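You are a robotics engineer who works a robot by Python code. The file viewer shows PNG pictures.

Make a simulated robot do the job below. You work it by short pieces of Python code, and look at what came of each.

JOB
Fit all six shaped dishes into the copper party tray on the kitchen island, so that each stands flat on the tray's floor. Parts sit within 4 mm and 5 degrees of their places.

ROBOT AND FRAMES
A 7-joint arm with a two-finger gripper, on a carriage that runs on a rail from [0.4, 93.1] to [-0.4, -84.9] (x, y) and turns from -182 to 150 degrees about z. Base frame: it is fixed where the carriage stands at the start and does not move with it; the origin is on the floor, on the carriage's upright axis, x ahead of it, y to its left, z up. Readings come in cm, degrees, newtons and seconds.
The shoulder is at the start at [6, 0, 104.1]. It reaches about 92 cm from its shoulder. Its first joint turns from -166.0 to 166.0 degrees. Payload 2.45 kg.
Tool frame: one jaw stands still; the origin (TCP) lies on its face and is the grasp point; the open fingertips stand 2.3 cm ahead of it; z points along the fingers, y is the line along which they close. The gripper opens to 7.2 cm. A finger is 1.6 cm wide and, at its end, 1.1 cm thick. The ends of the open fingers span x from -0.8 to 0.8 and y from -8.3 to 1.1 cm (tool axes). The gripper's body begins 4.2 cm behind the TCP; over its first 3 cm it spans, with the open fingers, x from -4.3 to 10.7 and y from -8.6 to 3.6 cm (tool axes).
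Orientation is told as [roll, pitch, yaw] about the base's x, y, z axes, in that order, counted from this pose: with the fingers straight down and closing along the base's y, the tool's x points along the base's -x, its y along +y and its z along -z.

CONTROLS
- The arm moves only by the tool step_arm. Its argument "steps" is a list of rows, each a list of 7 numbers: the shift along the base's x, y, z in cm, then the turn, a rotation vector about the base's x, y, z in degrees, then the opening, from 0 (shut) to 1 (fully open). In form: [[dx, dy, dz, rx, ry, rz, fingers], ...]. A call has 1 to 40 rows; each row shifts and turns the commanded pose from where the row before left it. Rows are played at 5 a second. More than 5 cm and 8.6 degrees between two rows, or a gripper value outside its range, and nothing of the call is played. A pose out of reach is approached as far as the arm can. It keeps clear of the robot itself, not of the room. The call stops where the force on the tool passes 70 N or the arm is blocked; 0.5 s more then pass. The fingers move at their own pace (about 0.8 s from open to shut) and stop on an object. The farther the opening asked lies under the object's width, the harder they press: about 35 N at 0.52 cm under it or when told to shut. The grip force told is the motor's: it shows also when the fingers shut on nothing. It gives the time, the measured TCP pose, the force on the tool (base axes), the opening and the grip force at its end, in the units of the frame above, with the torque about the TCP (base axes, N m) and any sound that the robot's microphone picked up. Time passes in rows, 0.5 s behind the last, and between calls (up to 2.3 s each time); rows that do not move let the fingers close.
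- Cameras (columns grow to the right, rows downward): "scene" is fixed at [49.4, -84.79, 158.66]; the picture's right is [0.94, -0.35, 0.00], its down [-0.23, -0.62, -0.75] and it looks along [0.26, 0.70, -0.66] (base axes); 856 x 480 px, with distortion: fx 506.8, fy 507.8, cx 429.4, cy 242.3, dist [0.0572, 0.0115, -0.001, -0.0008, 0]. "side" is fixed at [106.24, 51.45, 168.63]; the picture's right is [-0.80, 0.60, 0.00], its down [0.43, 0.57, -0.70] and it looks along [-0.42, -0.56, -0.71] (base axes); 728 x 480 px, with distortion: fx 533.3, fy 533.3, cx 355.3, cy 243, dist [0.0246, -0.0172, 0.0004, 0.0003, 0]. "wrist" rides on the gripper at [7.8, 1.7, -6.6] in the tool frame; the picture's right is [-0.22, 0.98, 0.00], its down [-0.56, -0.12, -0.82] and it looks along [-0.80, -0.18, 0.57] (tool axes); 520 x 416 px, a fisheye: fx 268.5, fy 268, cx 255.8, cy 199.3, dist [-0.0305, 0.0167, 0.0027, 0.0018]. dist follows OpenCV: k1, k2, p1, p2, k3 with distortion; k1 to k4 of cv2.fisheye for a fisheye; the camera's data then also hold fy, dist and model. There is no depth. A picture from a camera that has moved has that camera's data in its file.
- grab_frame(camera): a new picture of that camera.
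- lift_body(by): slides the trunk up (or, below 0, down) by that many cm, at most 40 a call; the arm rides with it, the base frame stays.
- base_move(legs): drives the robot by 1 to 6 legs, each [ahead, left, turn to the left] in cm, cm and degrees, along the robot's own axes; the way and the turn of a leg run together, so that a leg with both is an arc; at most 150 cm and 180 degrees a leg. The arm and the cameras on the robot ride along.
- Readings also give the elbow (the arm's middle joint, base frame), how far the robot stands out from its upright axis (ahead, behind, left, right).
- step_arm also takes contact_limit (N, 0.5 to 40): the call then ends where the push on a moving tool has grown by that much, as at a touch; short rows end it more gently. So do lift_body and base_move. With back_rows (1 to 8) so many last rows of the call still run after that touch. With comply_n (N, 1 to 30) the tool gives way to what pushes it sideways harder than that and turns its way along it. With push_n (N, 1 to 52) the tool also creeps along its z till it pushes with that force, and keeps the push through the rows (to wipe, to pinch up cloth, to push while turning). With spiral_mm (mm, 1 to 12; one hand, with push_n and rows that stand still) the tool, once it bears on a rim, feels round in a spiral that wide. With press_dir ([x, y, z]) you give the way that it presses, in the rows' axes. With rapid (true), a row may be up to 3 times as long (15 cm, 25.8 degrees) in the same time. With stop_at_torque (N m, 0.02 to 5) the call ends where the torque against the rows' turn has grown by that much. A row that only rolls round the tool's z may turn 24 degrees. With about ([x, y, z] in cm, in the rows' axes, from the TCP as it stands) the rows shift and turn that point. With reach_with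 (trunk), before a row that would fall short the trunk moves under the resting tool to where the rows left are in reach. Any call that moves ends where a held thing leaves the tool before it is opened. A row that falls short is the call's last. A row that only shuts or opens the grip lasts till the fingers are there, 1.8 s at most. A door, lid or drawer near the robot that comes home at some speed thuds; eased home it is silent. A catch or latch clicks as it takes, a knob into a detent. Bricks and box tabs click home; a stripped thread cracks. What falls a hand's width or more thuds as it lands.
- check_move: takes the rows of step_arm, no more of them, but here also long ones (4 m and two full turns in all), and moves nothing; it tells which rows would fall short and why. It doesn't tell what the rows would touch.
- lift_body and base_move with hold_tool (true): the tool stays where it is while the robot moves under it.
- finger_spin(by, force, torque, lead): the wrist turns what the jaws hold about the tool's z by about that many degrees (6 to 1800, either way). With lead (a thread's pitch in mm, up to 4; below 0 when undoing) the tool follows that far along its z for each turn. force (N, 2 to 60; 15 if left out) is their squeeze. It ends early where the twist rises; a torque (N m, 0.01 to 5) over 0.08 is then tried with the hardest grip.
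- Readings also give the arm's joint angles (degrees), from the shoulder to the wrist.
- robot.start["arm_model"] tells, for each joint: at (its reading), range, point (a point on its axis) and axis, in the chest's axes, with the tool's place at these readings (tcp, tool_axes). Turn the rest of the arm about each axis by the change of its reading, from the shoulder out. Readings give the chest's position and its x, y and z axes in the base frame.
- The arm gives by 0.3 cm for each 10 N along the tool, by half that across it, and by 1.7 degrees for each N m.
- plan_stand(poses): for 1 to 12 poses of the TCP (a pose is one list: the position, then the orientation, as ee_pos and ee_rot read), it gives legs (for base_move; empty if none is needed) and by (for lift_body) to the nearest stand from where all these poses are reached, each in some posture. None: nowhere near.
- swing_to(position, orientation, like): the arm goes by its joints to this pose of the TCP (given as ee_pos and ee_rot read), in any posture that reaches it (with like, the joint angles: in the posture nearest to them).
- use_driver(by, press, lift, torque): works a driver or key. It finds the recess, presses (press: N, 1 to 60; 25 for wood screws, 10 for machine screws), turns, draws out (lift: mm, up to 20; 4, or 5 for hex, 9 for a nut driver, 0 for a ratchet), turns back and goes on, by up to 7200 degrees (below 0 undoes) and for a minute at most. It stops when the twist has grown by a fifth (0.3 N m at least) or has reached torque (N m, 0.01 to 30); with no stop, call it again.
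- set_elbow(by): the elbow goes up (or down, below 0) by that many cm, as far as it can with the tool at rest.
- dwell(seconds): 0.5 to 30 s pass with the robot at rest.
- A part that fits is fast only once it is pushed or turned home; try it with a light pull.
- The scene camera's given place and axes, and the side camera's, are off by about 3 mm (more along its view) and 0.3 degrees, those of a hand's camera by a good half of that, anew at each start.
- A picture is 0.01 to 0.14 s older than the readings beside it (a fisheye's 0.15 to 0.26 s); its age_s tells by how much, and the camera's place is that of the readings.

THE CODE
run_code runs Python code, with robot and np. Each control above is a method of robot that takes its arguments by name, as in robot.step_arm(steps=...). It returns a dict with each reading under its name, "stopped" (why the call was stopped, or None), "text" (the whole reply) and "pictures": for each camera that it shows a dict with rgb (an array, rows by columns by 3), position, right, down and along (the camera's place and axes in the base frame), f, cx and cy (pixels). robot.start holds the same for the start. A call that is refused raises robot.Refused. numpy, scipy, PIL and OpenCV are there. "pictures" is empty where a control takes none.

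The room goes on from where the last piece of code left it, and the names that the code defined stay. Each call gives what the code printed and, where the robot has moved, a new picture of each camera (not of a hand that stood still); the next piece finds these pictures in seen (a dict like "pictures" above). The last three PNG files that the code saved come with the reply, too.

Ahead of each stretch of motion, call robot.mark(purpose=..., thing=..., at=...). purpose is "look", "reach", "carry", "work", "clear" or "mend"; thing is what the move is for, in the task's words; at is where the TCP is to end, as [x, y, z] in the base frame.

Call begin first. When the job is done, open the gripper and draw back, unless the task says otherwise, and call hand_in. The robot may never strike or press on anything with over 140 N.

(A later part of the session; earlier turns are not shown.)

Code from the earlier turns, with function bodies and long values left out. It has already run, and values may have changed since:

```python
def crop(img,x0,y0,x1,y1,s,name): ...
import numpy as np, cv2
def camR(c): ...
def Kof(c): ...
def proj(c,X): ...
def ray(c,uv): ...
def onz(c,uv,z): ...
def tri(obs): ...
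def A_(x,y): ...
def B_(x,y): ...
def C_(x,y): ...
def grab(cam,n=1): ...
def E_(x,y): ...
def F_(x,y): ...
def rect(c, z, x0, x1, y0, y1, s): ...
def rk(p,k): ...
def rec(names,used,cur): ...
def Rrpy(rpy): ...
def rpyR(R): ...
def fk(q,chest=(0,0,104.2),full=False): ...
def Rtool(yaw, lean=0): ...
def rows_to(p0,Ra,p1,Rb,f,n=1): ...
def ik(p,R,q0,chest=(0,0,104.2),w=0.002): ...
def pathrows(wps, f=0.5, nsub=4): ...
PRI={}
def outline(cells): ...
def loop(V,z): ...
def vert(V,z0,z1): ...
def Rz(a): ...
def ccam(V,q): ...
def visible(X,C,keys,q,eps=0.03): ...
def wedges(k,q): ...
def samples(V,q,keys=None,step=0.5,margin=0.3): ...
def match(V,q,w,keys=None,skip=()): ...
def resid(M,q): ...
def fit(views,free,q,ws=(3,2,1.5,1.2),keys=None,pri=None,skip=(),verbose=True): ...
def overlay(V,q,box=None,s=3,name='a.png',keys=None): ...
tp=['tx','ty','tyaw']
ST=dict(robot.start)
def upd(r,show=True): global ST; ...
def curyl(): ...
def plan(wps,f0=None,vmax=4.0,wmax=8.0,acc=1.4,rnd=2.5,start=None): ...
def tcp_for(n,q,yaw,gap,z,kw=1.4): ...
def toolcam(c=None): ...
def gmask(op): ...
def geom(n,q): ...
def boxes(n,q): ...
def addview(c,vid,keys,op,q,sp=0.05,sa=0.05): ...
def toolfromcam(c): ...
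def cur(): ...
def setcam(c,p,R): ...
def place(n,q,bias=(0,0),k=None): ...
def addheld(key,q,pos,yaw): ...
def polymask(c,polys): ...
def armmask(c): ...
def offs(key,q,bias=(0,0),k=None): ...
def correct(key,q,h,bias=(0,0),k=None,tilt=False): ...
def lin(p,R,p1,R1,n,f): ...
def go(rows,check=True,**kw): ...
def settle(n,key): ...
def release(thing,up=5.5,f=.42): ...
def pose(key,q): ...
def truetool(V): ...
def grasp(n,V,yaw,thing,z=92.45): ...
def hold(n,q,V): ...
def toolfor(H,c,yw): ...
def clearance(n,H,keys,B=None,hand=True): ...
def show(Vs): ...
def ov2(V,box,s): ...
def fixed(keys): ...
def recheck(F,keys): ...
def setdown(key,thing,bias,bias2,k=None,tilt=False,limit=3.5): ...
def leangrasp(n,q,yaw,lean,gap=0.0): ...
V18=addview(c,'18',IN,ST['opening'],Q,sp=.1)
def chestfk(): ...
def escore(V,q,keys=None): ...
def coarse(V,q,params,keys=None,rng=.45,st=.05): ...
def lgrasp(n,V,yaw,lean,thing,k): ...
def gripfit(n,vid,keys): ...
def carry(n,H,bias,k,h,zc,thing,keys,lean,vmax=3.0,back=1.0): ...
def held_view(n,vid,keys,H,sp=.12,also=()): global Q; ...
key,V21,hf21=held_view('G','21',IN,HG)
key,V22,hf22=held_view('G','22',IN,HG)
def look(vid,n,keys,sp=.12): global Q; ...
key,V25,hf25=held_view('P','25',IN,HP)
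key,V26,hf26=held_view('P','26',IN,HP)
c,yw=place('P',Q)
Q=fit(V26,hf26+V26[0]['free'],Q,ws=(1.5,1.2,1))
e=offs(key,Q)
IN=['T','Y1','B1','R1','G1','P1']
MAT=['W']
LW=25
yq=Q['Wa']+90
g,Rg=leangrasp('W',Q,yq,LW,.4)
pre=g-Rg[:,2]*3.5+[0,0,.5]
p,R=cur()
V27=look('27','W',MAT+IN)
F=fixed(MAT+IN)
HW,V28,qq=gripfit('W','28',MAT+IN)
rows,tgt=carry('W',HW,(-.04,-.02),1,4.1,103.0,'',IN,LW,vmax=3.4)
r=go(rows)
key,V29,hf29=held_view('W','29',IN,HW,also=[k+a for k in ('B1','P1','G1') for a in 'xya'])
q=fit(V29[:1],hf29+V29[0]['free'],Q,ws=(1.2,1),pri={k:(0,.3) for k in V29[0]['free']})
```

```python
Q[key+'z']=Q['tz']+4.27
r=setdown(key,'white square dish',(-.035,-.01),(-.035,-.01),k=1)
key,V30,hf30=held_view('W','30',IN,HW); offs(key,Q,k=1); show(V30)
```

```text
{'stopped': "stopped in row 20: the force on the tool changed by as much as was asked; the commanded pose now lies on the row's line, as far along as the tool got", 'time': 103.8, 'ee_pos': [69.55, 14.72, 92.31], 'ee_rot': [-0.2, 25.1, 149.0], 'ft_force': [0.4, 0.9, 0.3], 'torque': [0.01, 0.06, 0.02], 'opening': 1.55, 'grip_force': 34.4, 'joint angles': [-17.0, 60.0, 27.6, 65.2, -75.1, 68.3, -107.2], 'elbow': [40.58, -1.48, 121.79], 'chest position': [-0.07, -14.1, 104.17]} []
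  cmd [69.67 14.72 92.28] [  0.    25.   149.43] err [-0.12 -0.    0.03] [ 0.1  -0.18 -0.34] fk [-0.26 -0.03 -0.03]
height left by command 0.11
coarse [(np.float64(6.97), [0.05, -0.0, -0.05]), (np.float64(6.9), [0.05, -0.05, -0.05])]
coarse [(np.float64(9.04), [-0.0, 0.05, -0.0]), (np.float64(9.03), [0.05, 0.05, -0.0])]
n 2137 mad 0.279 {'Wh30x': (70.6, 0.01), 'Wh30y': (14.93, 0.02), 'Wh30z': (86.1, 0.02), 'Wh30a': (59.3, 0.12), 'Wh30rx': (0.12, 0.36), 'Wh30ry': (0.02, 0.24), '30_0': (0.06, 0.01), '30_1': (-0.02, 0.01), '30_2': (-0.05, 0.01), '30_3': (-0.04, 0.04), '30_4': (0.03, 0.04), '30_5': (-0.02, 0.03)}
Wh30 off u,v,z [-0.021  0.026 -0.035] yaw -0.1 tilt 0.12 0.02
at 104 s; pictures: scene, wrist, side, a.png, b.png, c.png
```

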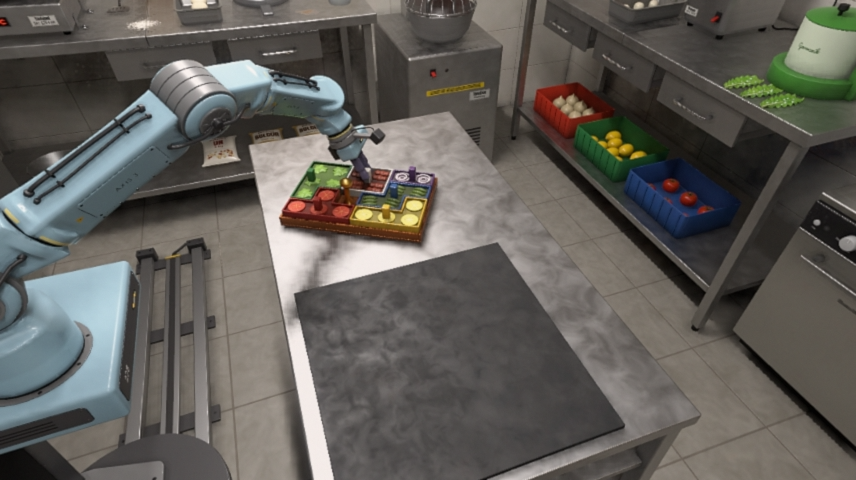

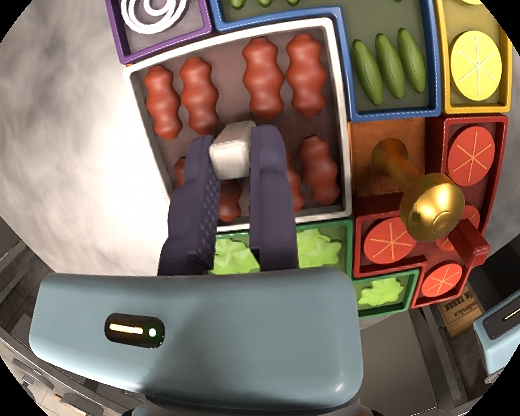

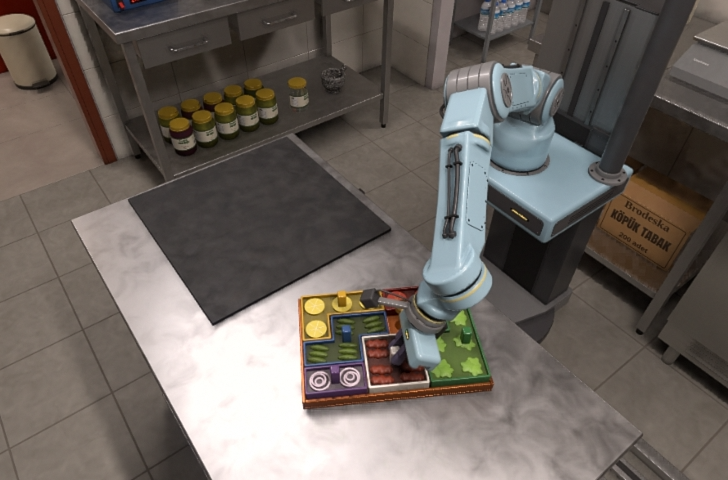

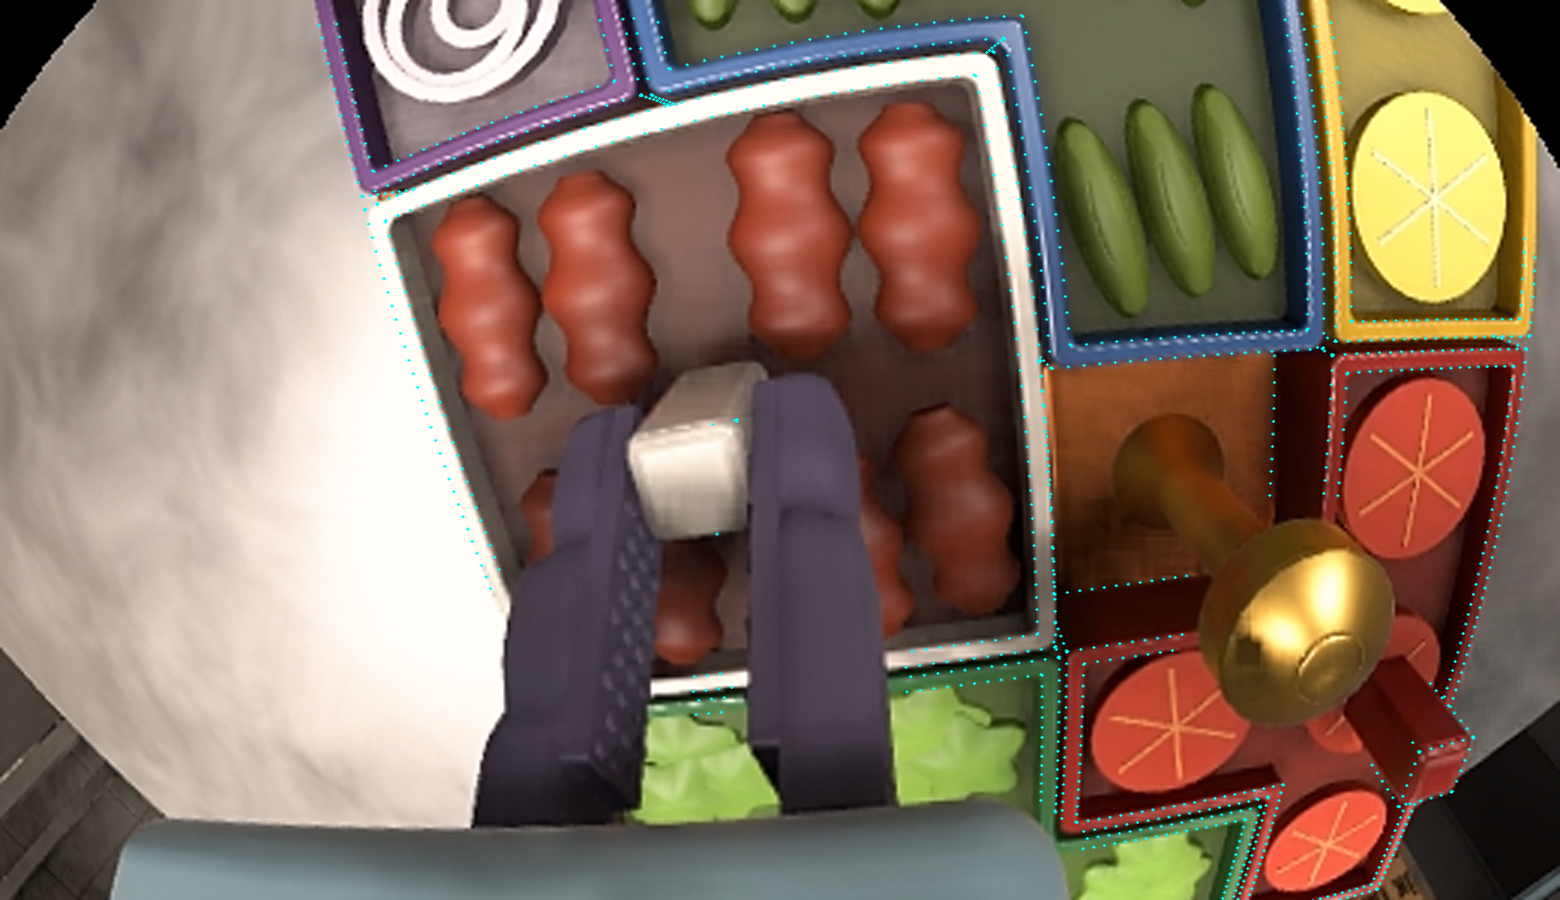

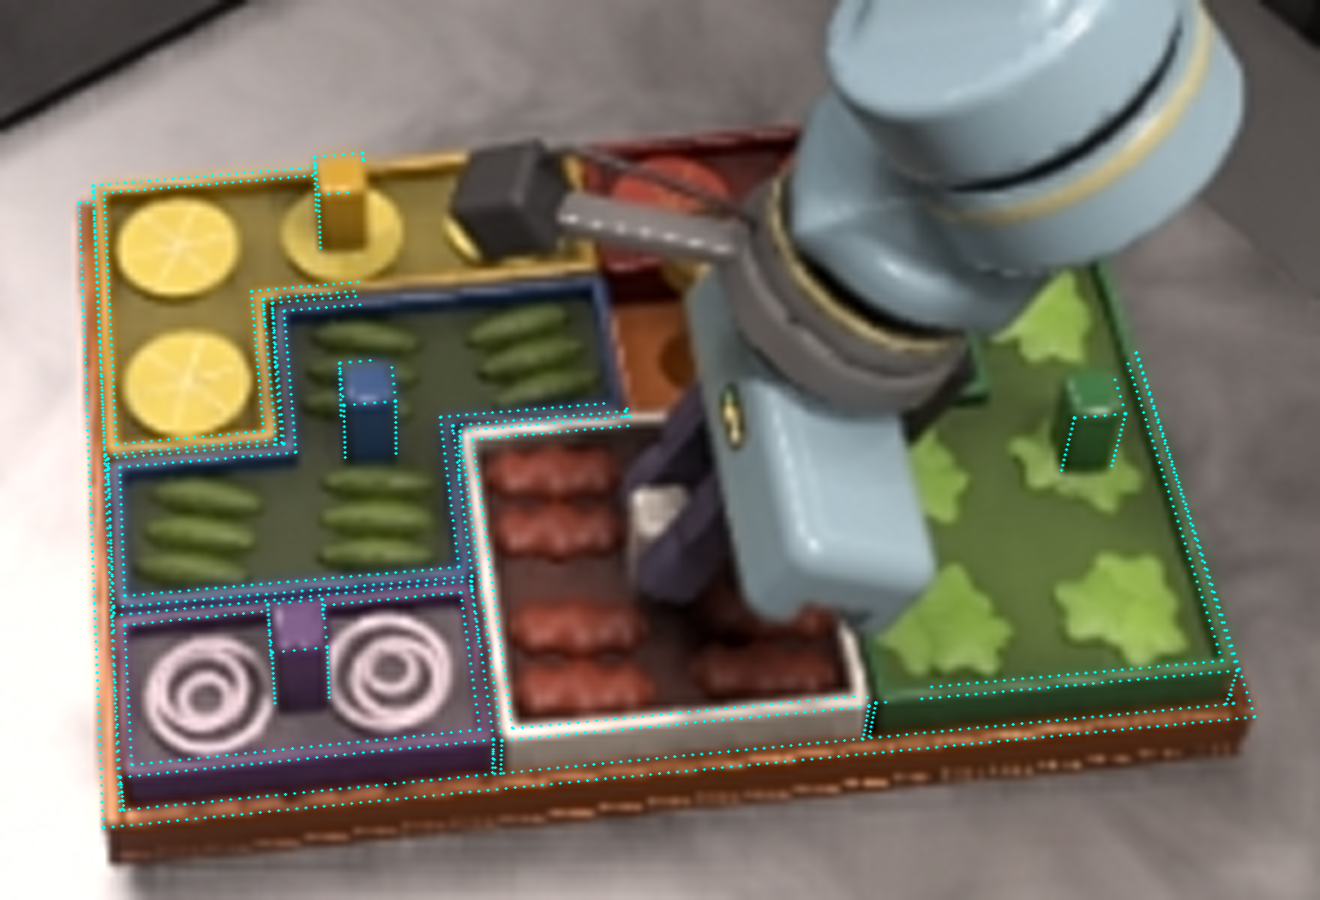

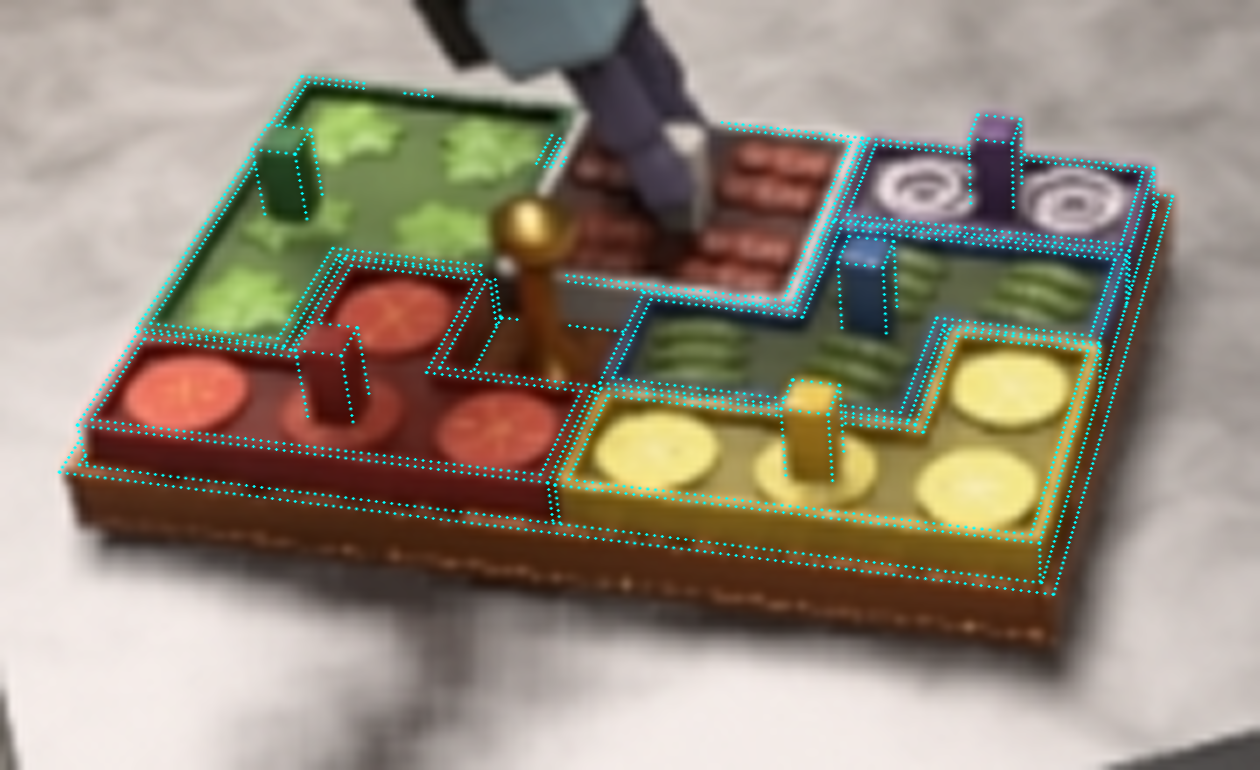

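```python
settle('W',key); IN=['T','Y1','B1','R1','G1','P1','W1']
p,R=cur(); end=np.array([54.,16.,111.])
robot.mark(purpose='clear',thing='white square dish',at=end.tolist())
d=R[:,1]*.3; r0=[[0,0,0,0,0,0,.42],[*map(float,d+[0,0,.1]),0,0,0,.42]]
st=p+d+[0,0,.1]
rows=plan([(st+[0,0,9],plan.yaw,LW,.5),(end,plan.yaw,LW,1.)],f0=.42,rnd=3.5,start=(st,R))
clearance(None,None,IN)
r=go(r0+rows)
c=grab('wrist',3); setcam(c,*cur()); V31=addview(c,'31',IN,ST['opening'],Q,sp=.15); F=fixed(IN)
Q=coarse(V31,Q,V31['free'][:3]); Q=fit([V31],V31['free'],Q,ws=(1.5,1.2),verbose=False)
# free 6-dof fit of every dish, and the tray
q=dict(Q); fr=list(tp); keys=['T']
for n in 'YBRGPW':
    fr+=addheld(n+'hF',q,(Q[n+'1x'],Q[n+'1y'],Q['tz']),Q[n+'1a']); keys.append(n+'hF'); PRI[n+'hFrx']=PRI[n+'hFry']=(0,2.)
VF=[dict(V,keys=keys) for V in [V31]+F]
q=fit(VF,fr+V31['free'],q,ws=(1.5,1.2,1),verbose=False)
print('tray change',[round(q[k]-Q[k],2) for k in tp])
for n in 'YBRGPW': offs(n+'hF',q,k=1 if n=='W' else None)
crop(F[1]['cam']['rgb'],285,265,505,415,6,'b.png'); crop(F[0]['cam']['rgb'],270,150,450,260,7,'c.png'); overlay(VF[0],q,(0,0,520,300),3,'a.png')
```

```text
clearance 10 rows {'hand-T': (2.0, 0.0), 'hand-Y1': (8.5, 0.0), 'hand-B1': (3.3, 0.0), 'hand-R1': (5.0, 0.0), 'hand-G1': (4.9, 0.0), 'hand-P1': (4.5, 0.0), 'hand-W1': (0.5, 0.0)}
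{'stopped': None, 'time': 106.8, 'ee_pos': [53.83, 15.9, 111.19], 'ee_rot': [-0.2, 25.2, 149.4], 'ft_force': [-0.6, 0.0, 0.0], 'torque': [0.01, 0.02, -0.02], 'opening': 7.07, 'grip_force': 0.0, 'joint angles': [-18.0, 31.2, 32.9, 87.8, -67.6, 78.4, -106.3], 'elbow': [27.99, -4.8, 137.23], 'chest position': [-0.08, -14.09, 104.15]} []
  cmd [ 54.  16. 111.] [  0.    25.   149.43] err [-0.17 -0.1   0.19] [ 0.05 -0.26  0.06] fk [-0.33 -0.02  0.07]
coarse [(np.float64(7.16), [0.05, -0.0, -0.1]), (np.float64(7.16), [0.05, -0.05, -0.05])]
tray change [np.float64(-0.02), np.float64(-0.02), np.float64(0.01)]
YhF off u,v,z [ 0.095 -0.081 -0.014] yaw 0.17 tilt -0.01 0.17
BhF off u,v,z [-0.039 -0.029 -0.047] yaw -0.36 tilt 0.12 0.04
RhF off u,v,z [ 0.082 -0.118 -0.   ] yaw 0.02 tilt -1.75 0.11
GhF off u,v,z [-0.17  -0.024 -0.015] yaw 0.1 tilt 0.15 0.88
PhF off u,v,z [0.137 0.101 0.056] yaw 0.12 tilt 0.11 -0.09
WhF off u,v,z [-0.053 -0.009 -0.045] yaw -0.18 tilt -0.39 0.18
at 107 s; pictures: scene, wrist, side, b.png, c.png, a.png
```

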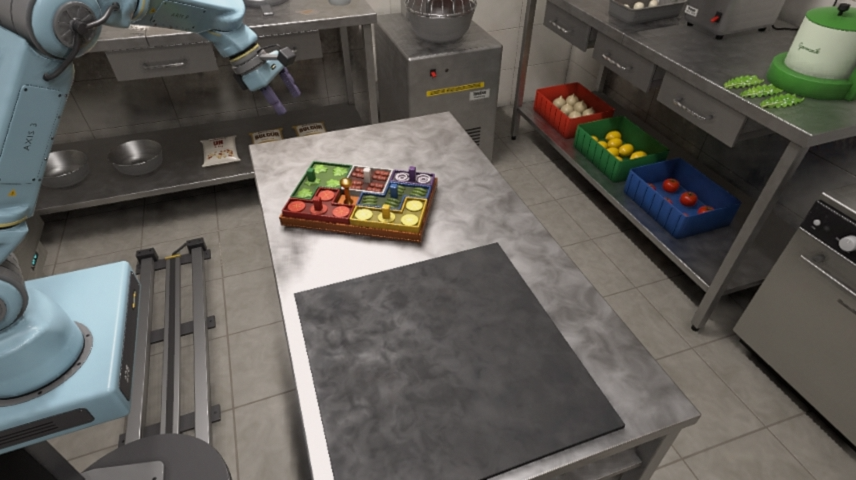

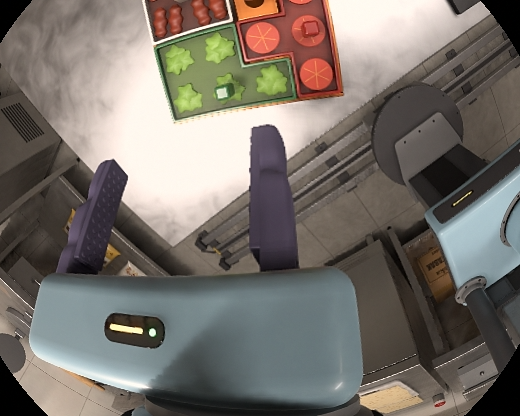

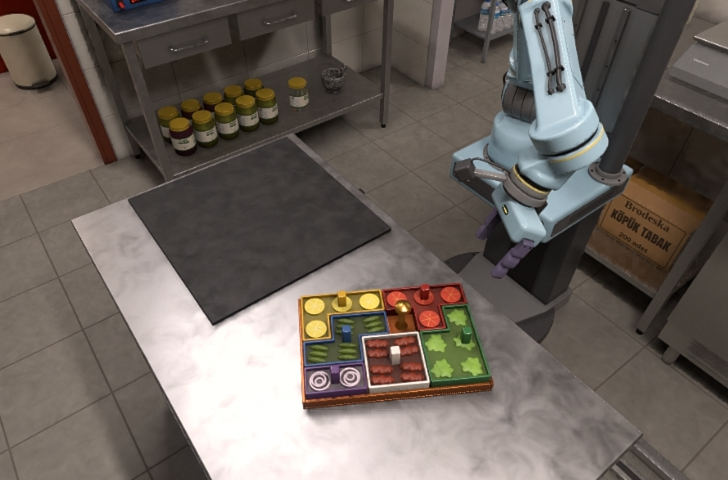

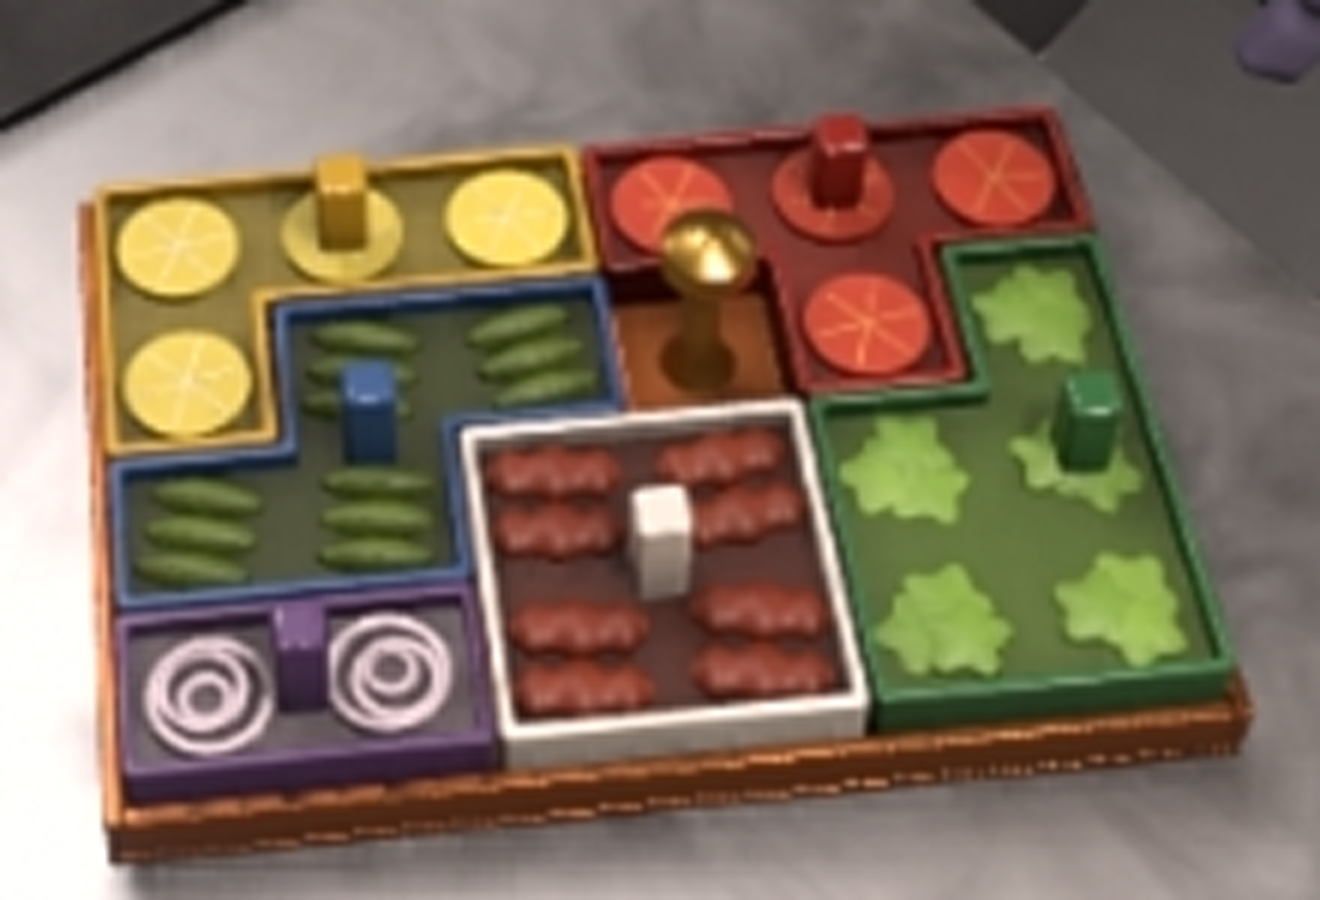

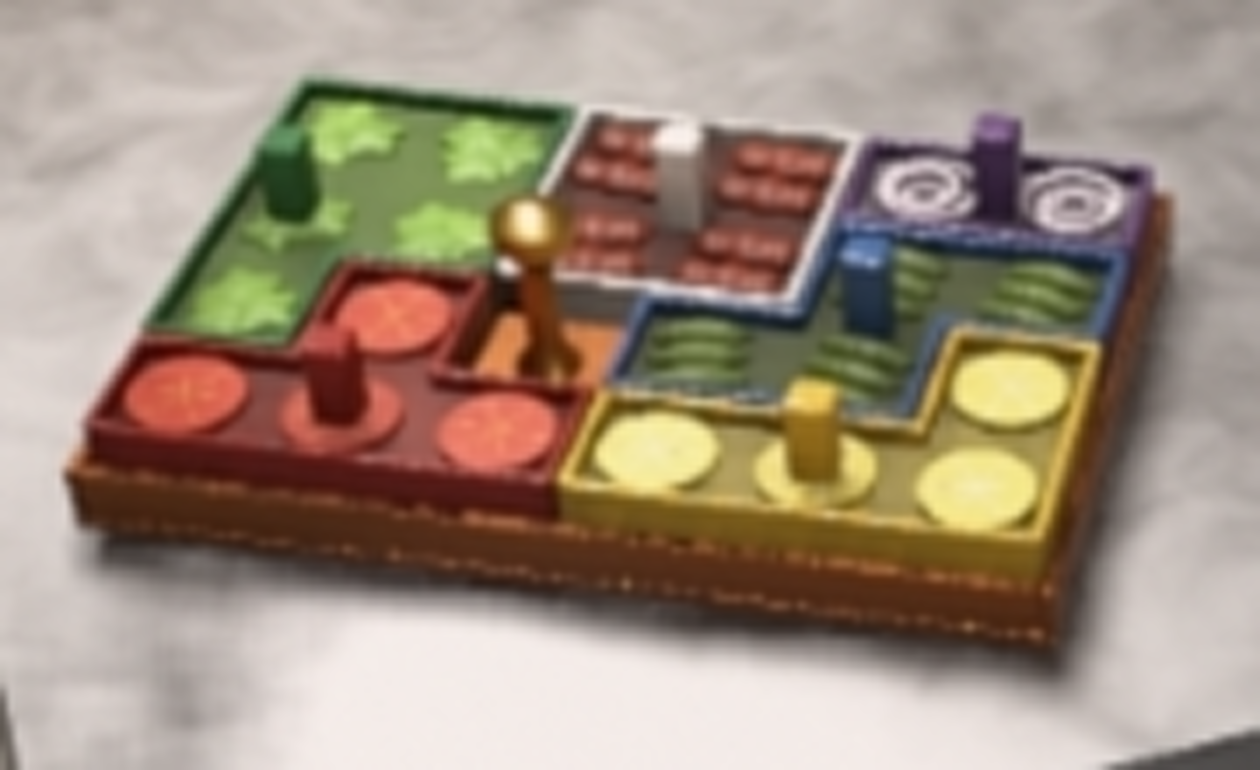

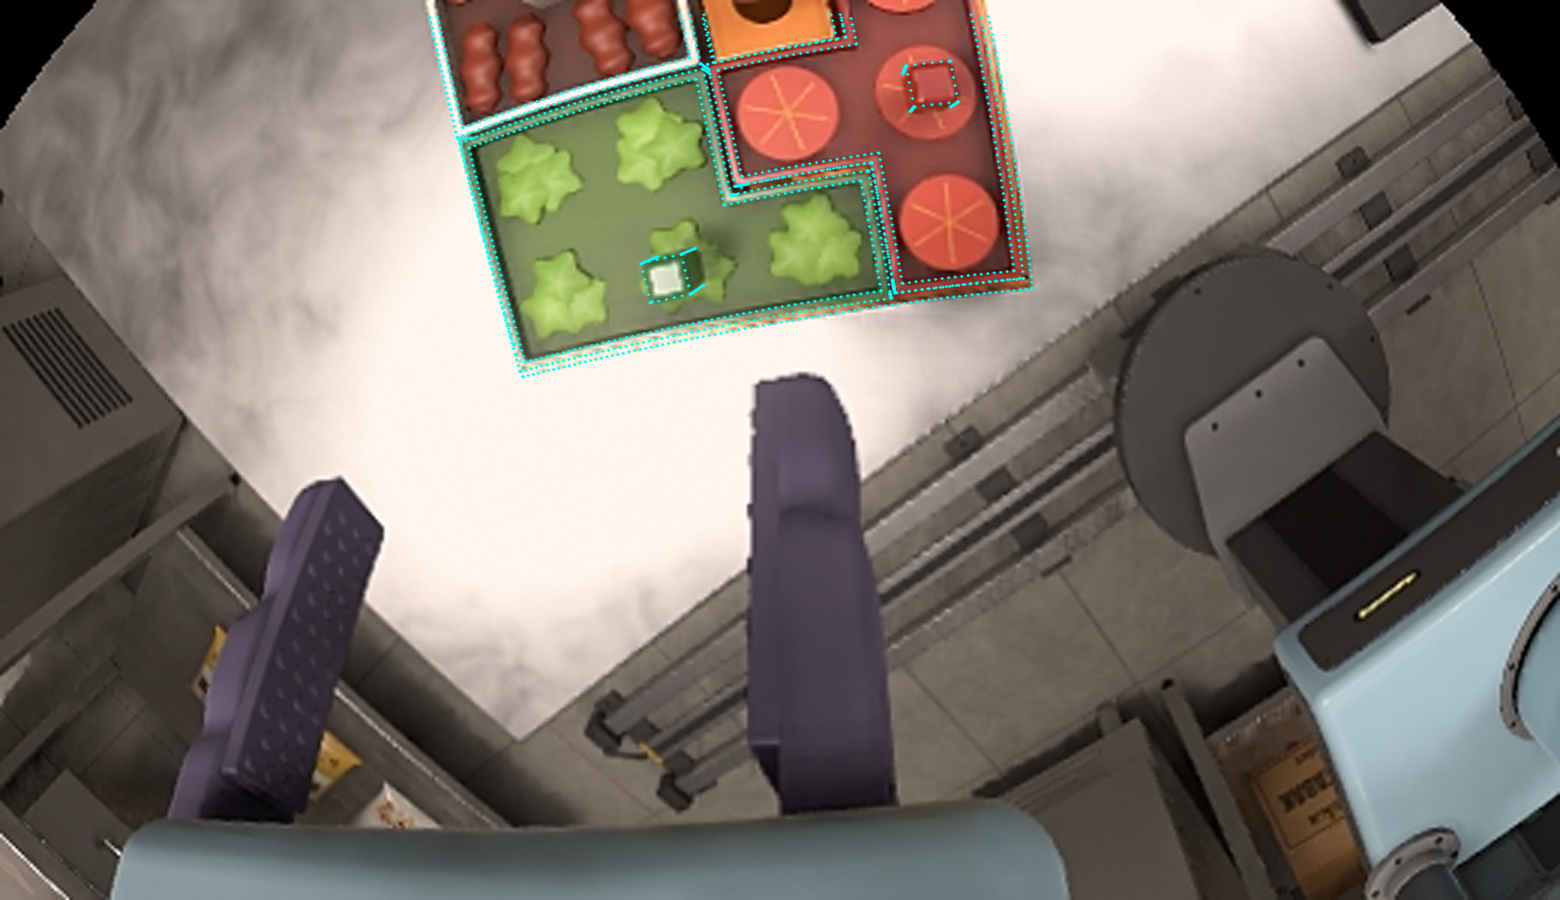

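```python
q=dict(Q); fr=[]
for n in 'YBRGP': fr+=addheld(n+'hF',q,(Q[n+'1x'],Q[n+'1y'],Q['tz']),Q[n+'1a'])
VC=[dict(V,keys=[k[0]+'hF' if k in IN[1:] else k for k in V['keys']]) for V in (V18,V21[0],V22[0],V25[0],V29[0],V30[0])]
q=fit(VC,fr+sum([V['free'] for V in VC],[]),q,ws=(1.2,1),verbose=False)
for n in 'YBRGP': offs(n+'hF',q)
# has anything changed in the side view since the dishes were set down?
a=V29[2]['cam']['flt']; b=F[1]['cam']['flt']
for nm,(x0,y0,x1,y1) in dict(Y=(303,296,350,340),B=(304,340,358,368),P=(305,370,362,395),G=(450,330,485,380)).items():
    print(nm,np.round(cv2.phaseCorrelate(a[y0:y1,x0:x1].mean(2),b[y0:y1,x0:x1].mean(2))[0],2))
a=V21[2]['cam']['flt']; print('R',np.round(cv2.phaseCorrelate(a[285:310,385:438].mean(2),b[285:310,385:438].mean(2))[0],2))
```

```text
YhF off u,v,z [ 0.081 -0.074 -0.021] yaw 0.08 tilt 0.06 0.08
BhF off u,v,z [-0.005 -0.021 -0.023] yaw -0.25 tilt 0.15 0.09
RhF off u,v,z [ 0.015 -0.035  0.009] yaw 0.01 tilt -0.01 0.16
GhF off u,v,z [-0.061  0.009  0.032] yaw -0.19 tilt 0.01 0.08
PhF off u,v,z [ 0.092  0.056 -0.123] yaw 0.16 tilt -0.02 0.07
Y [0.01 0.49]
B [-0.11 -0.03]
P [-0.01  0.48]
G [0.02 0.08]
R [0.1  0.61]
at 107 s; pictures: none, as the robot has not moved
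```

Request:
hand_in()

```text
Handed in.
```

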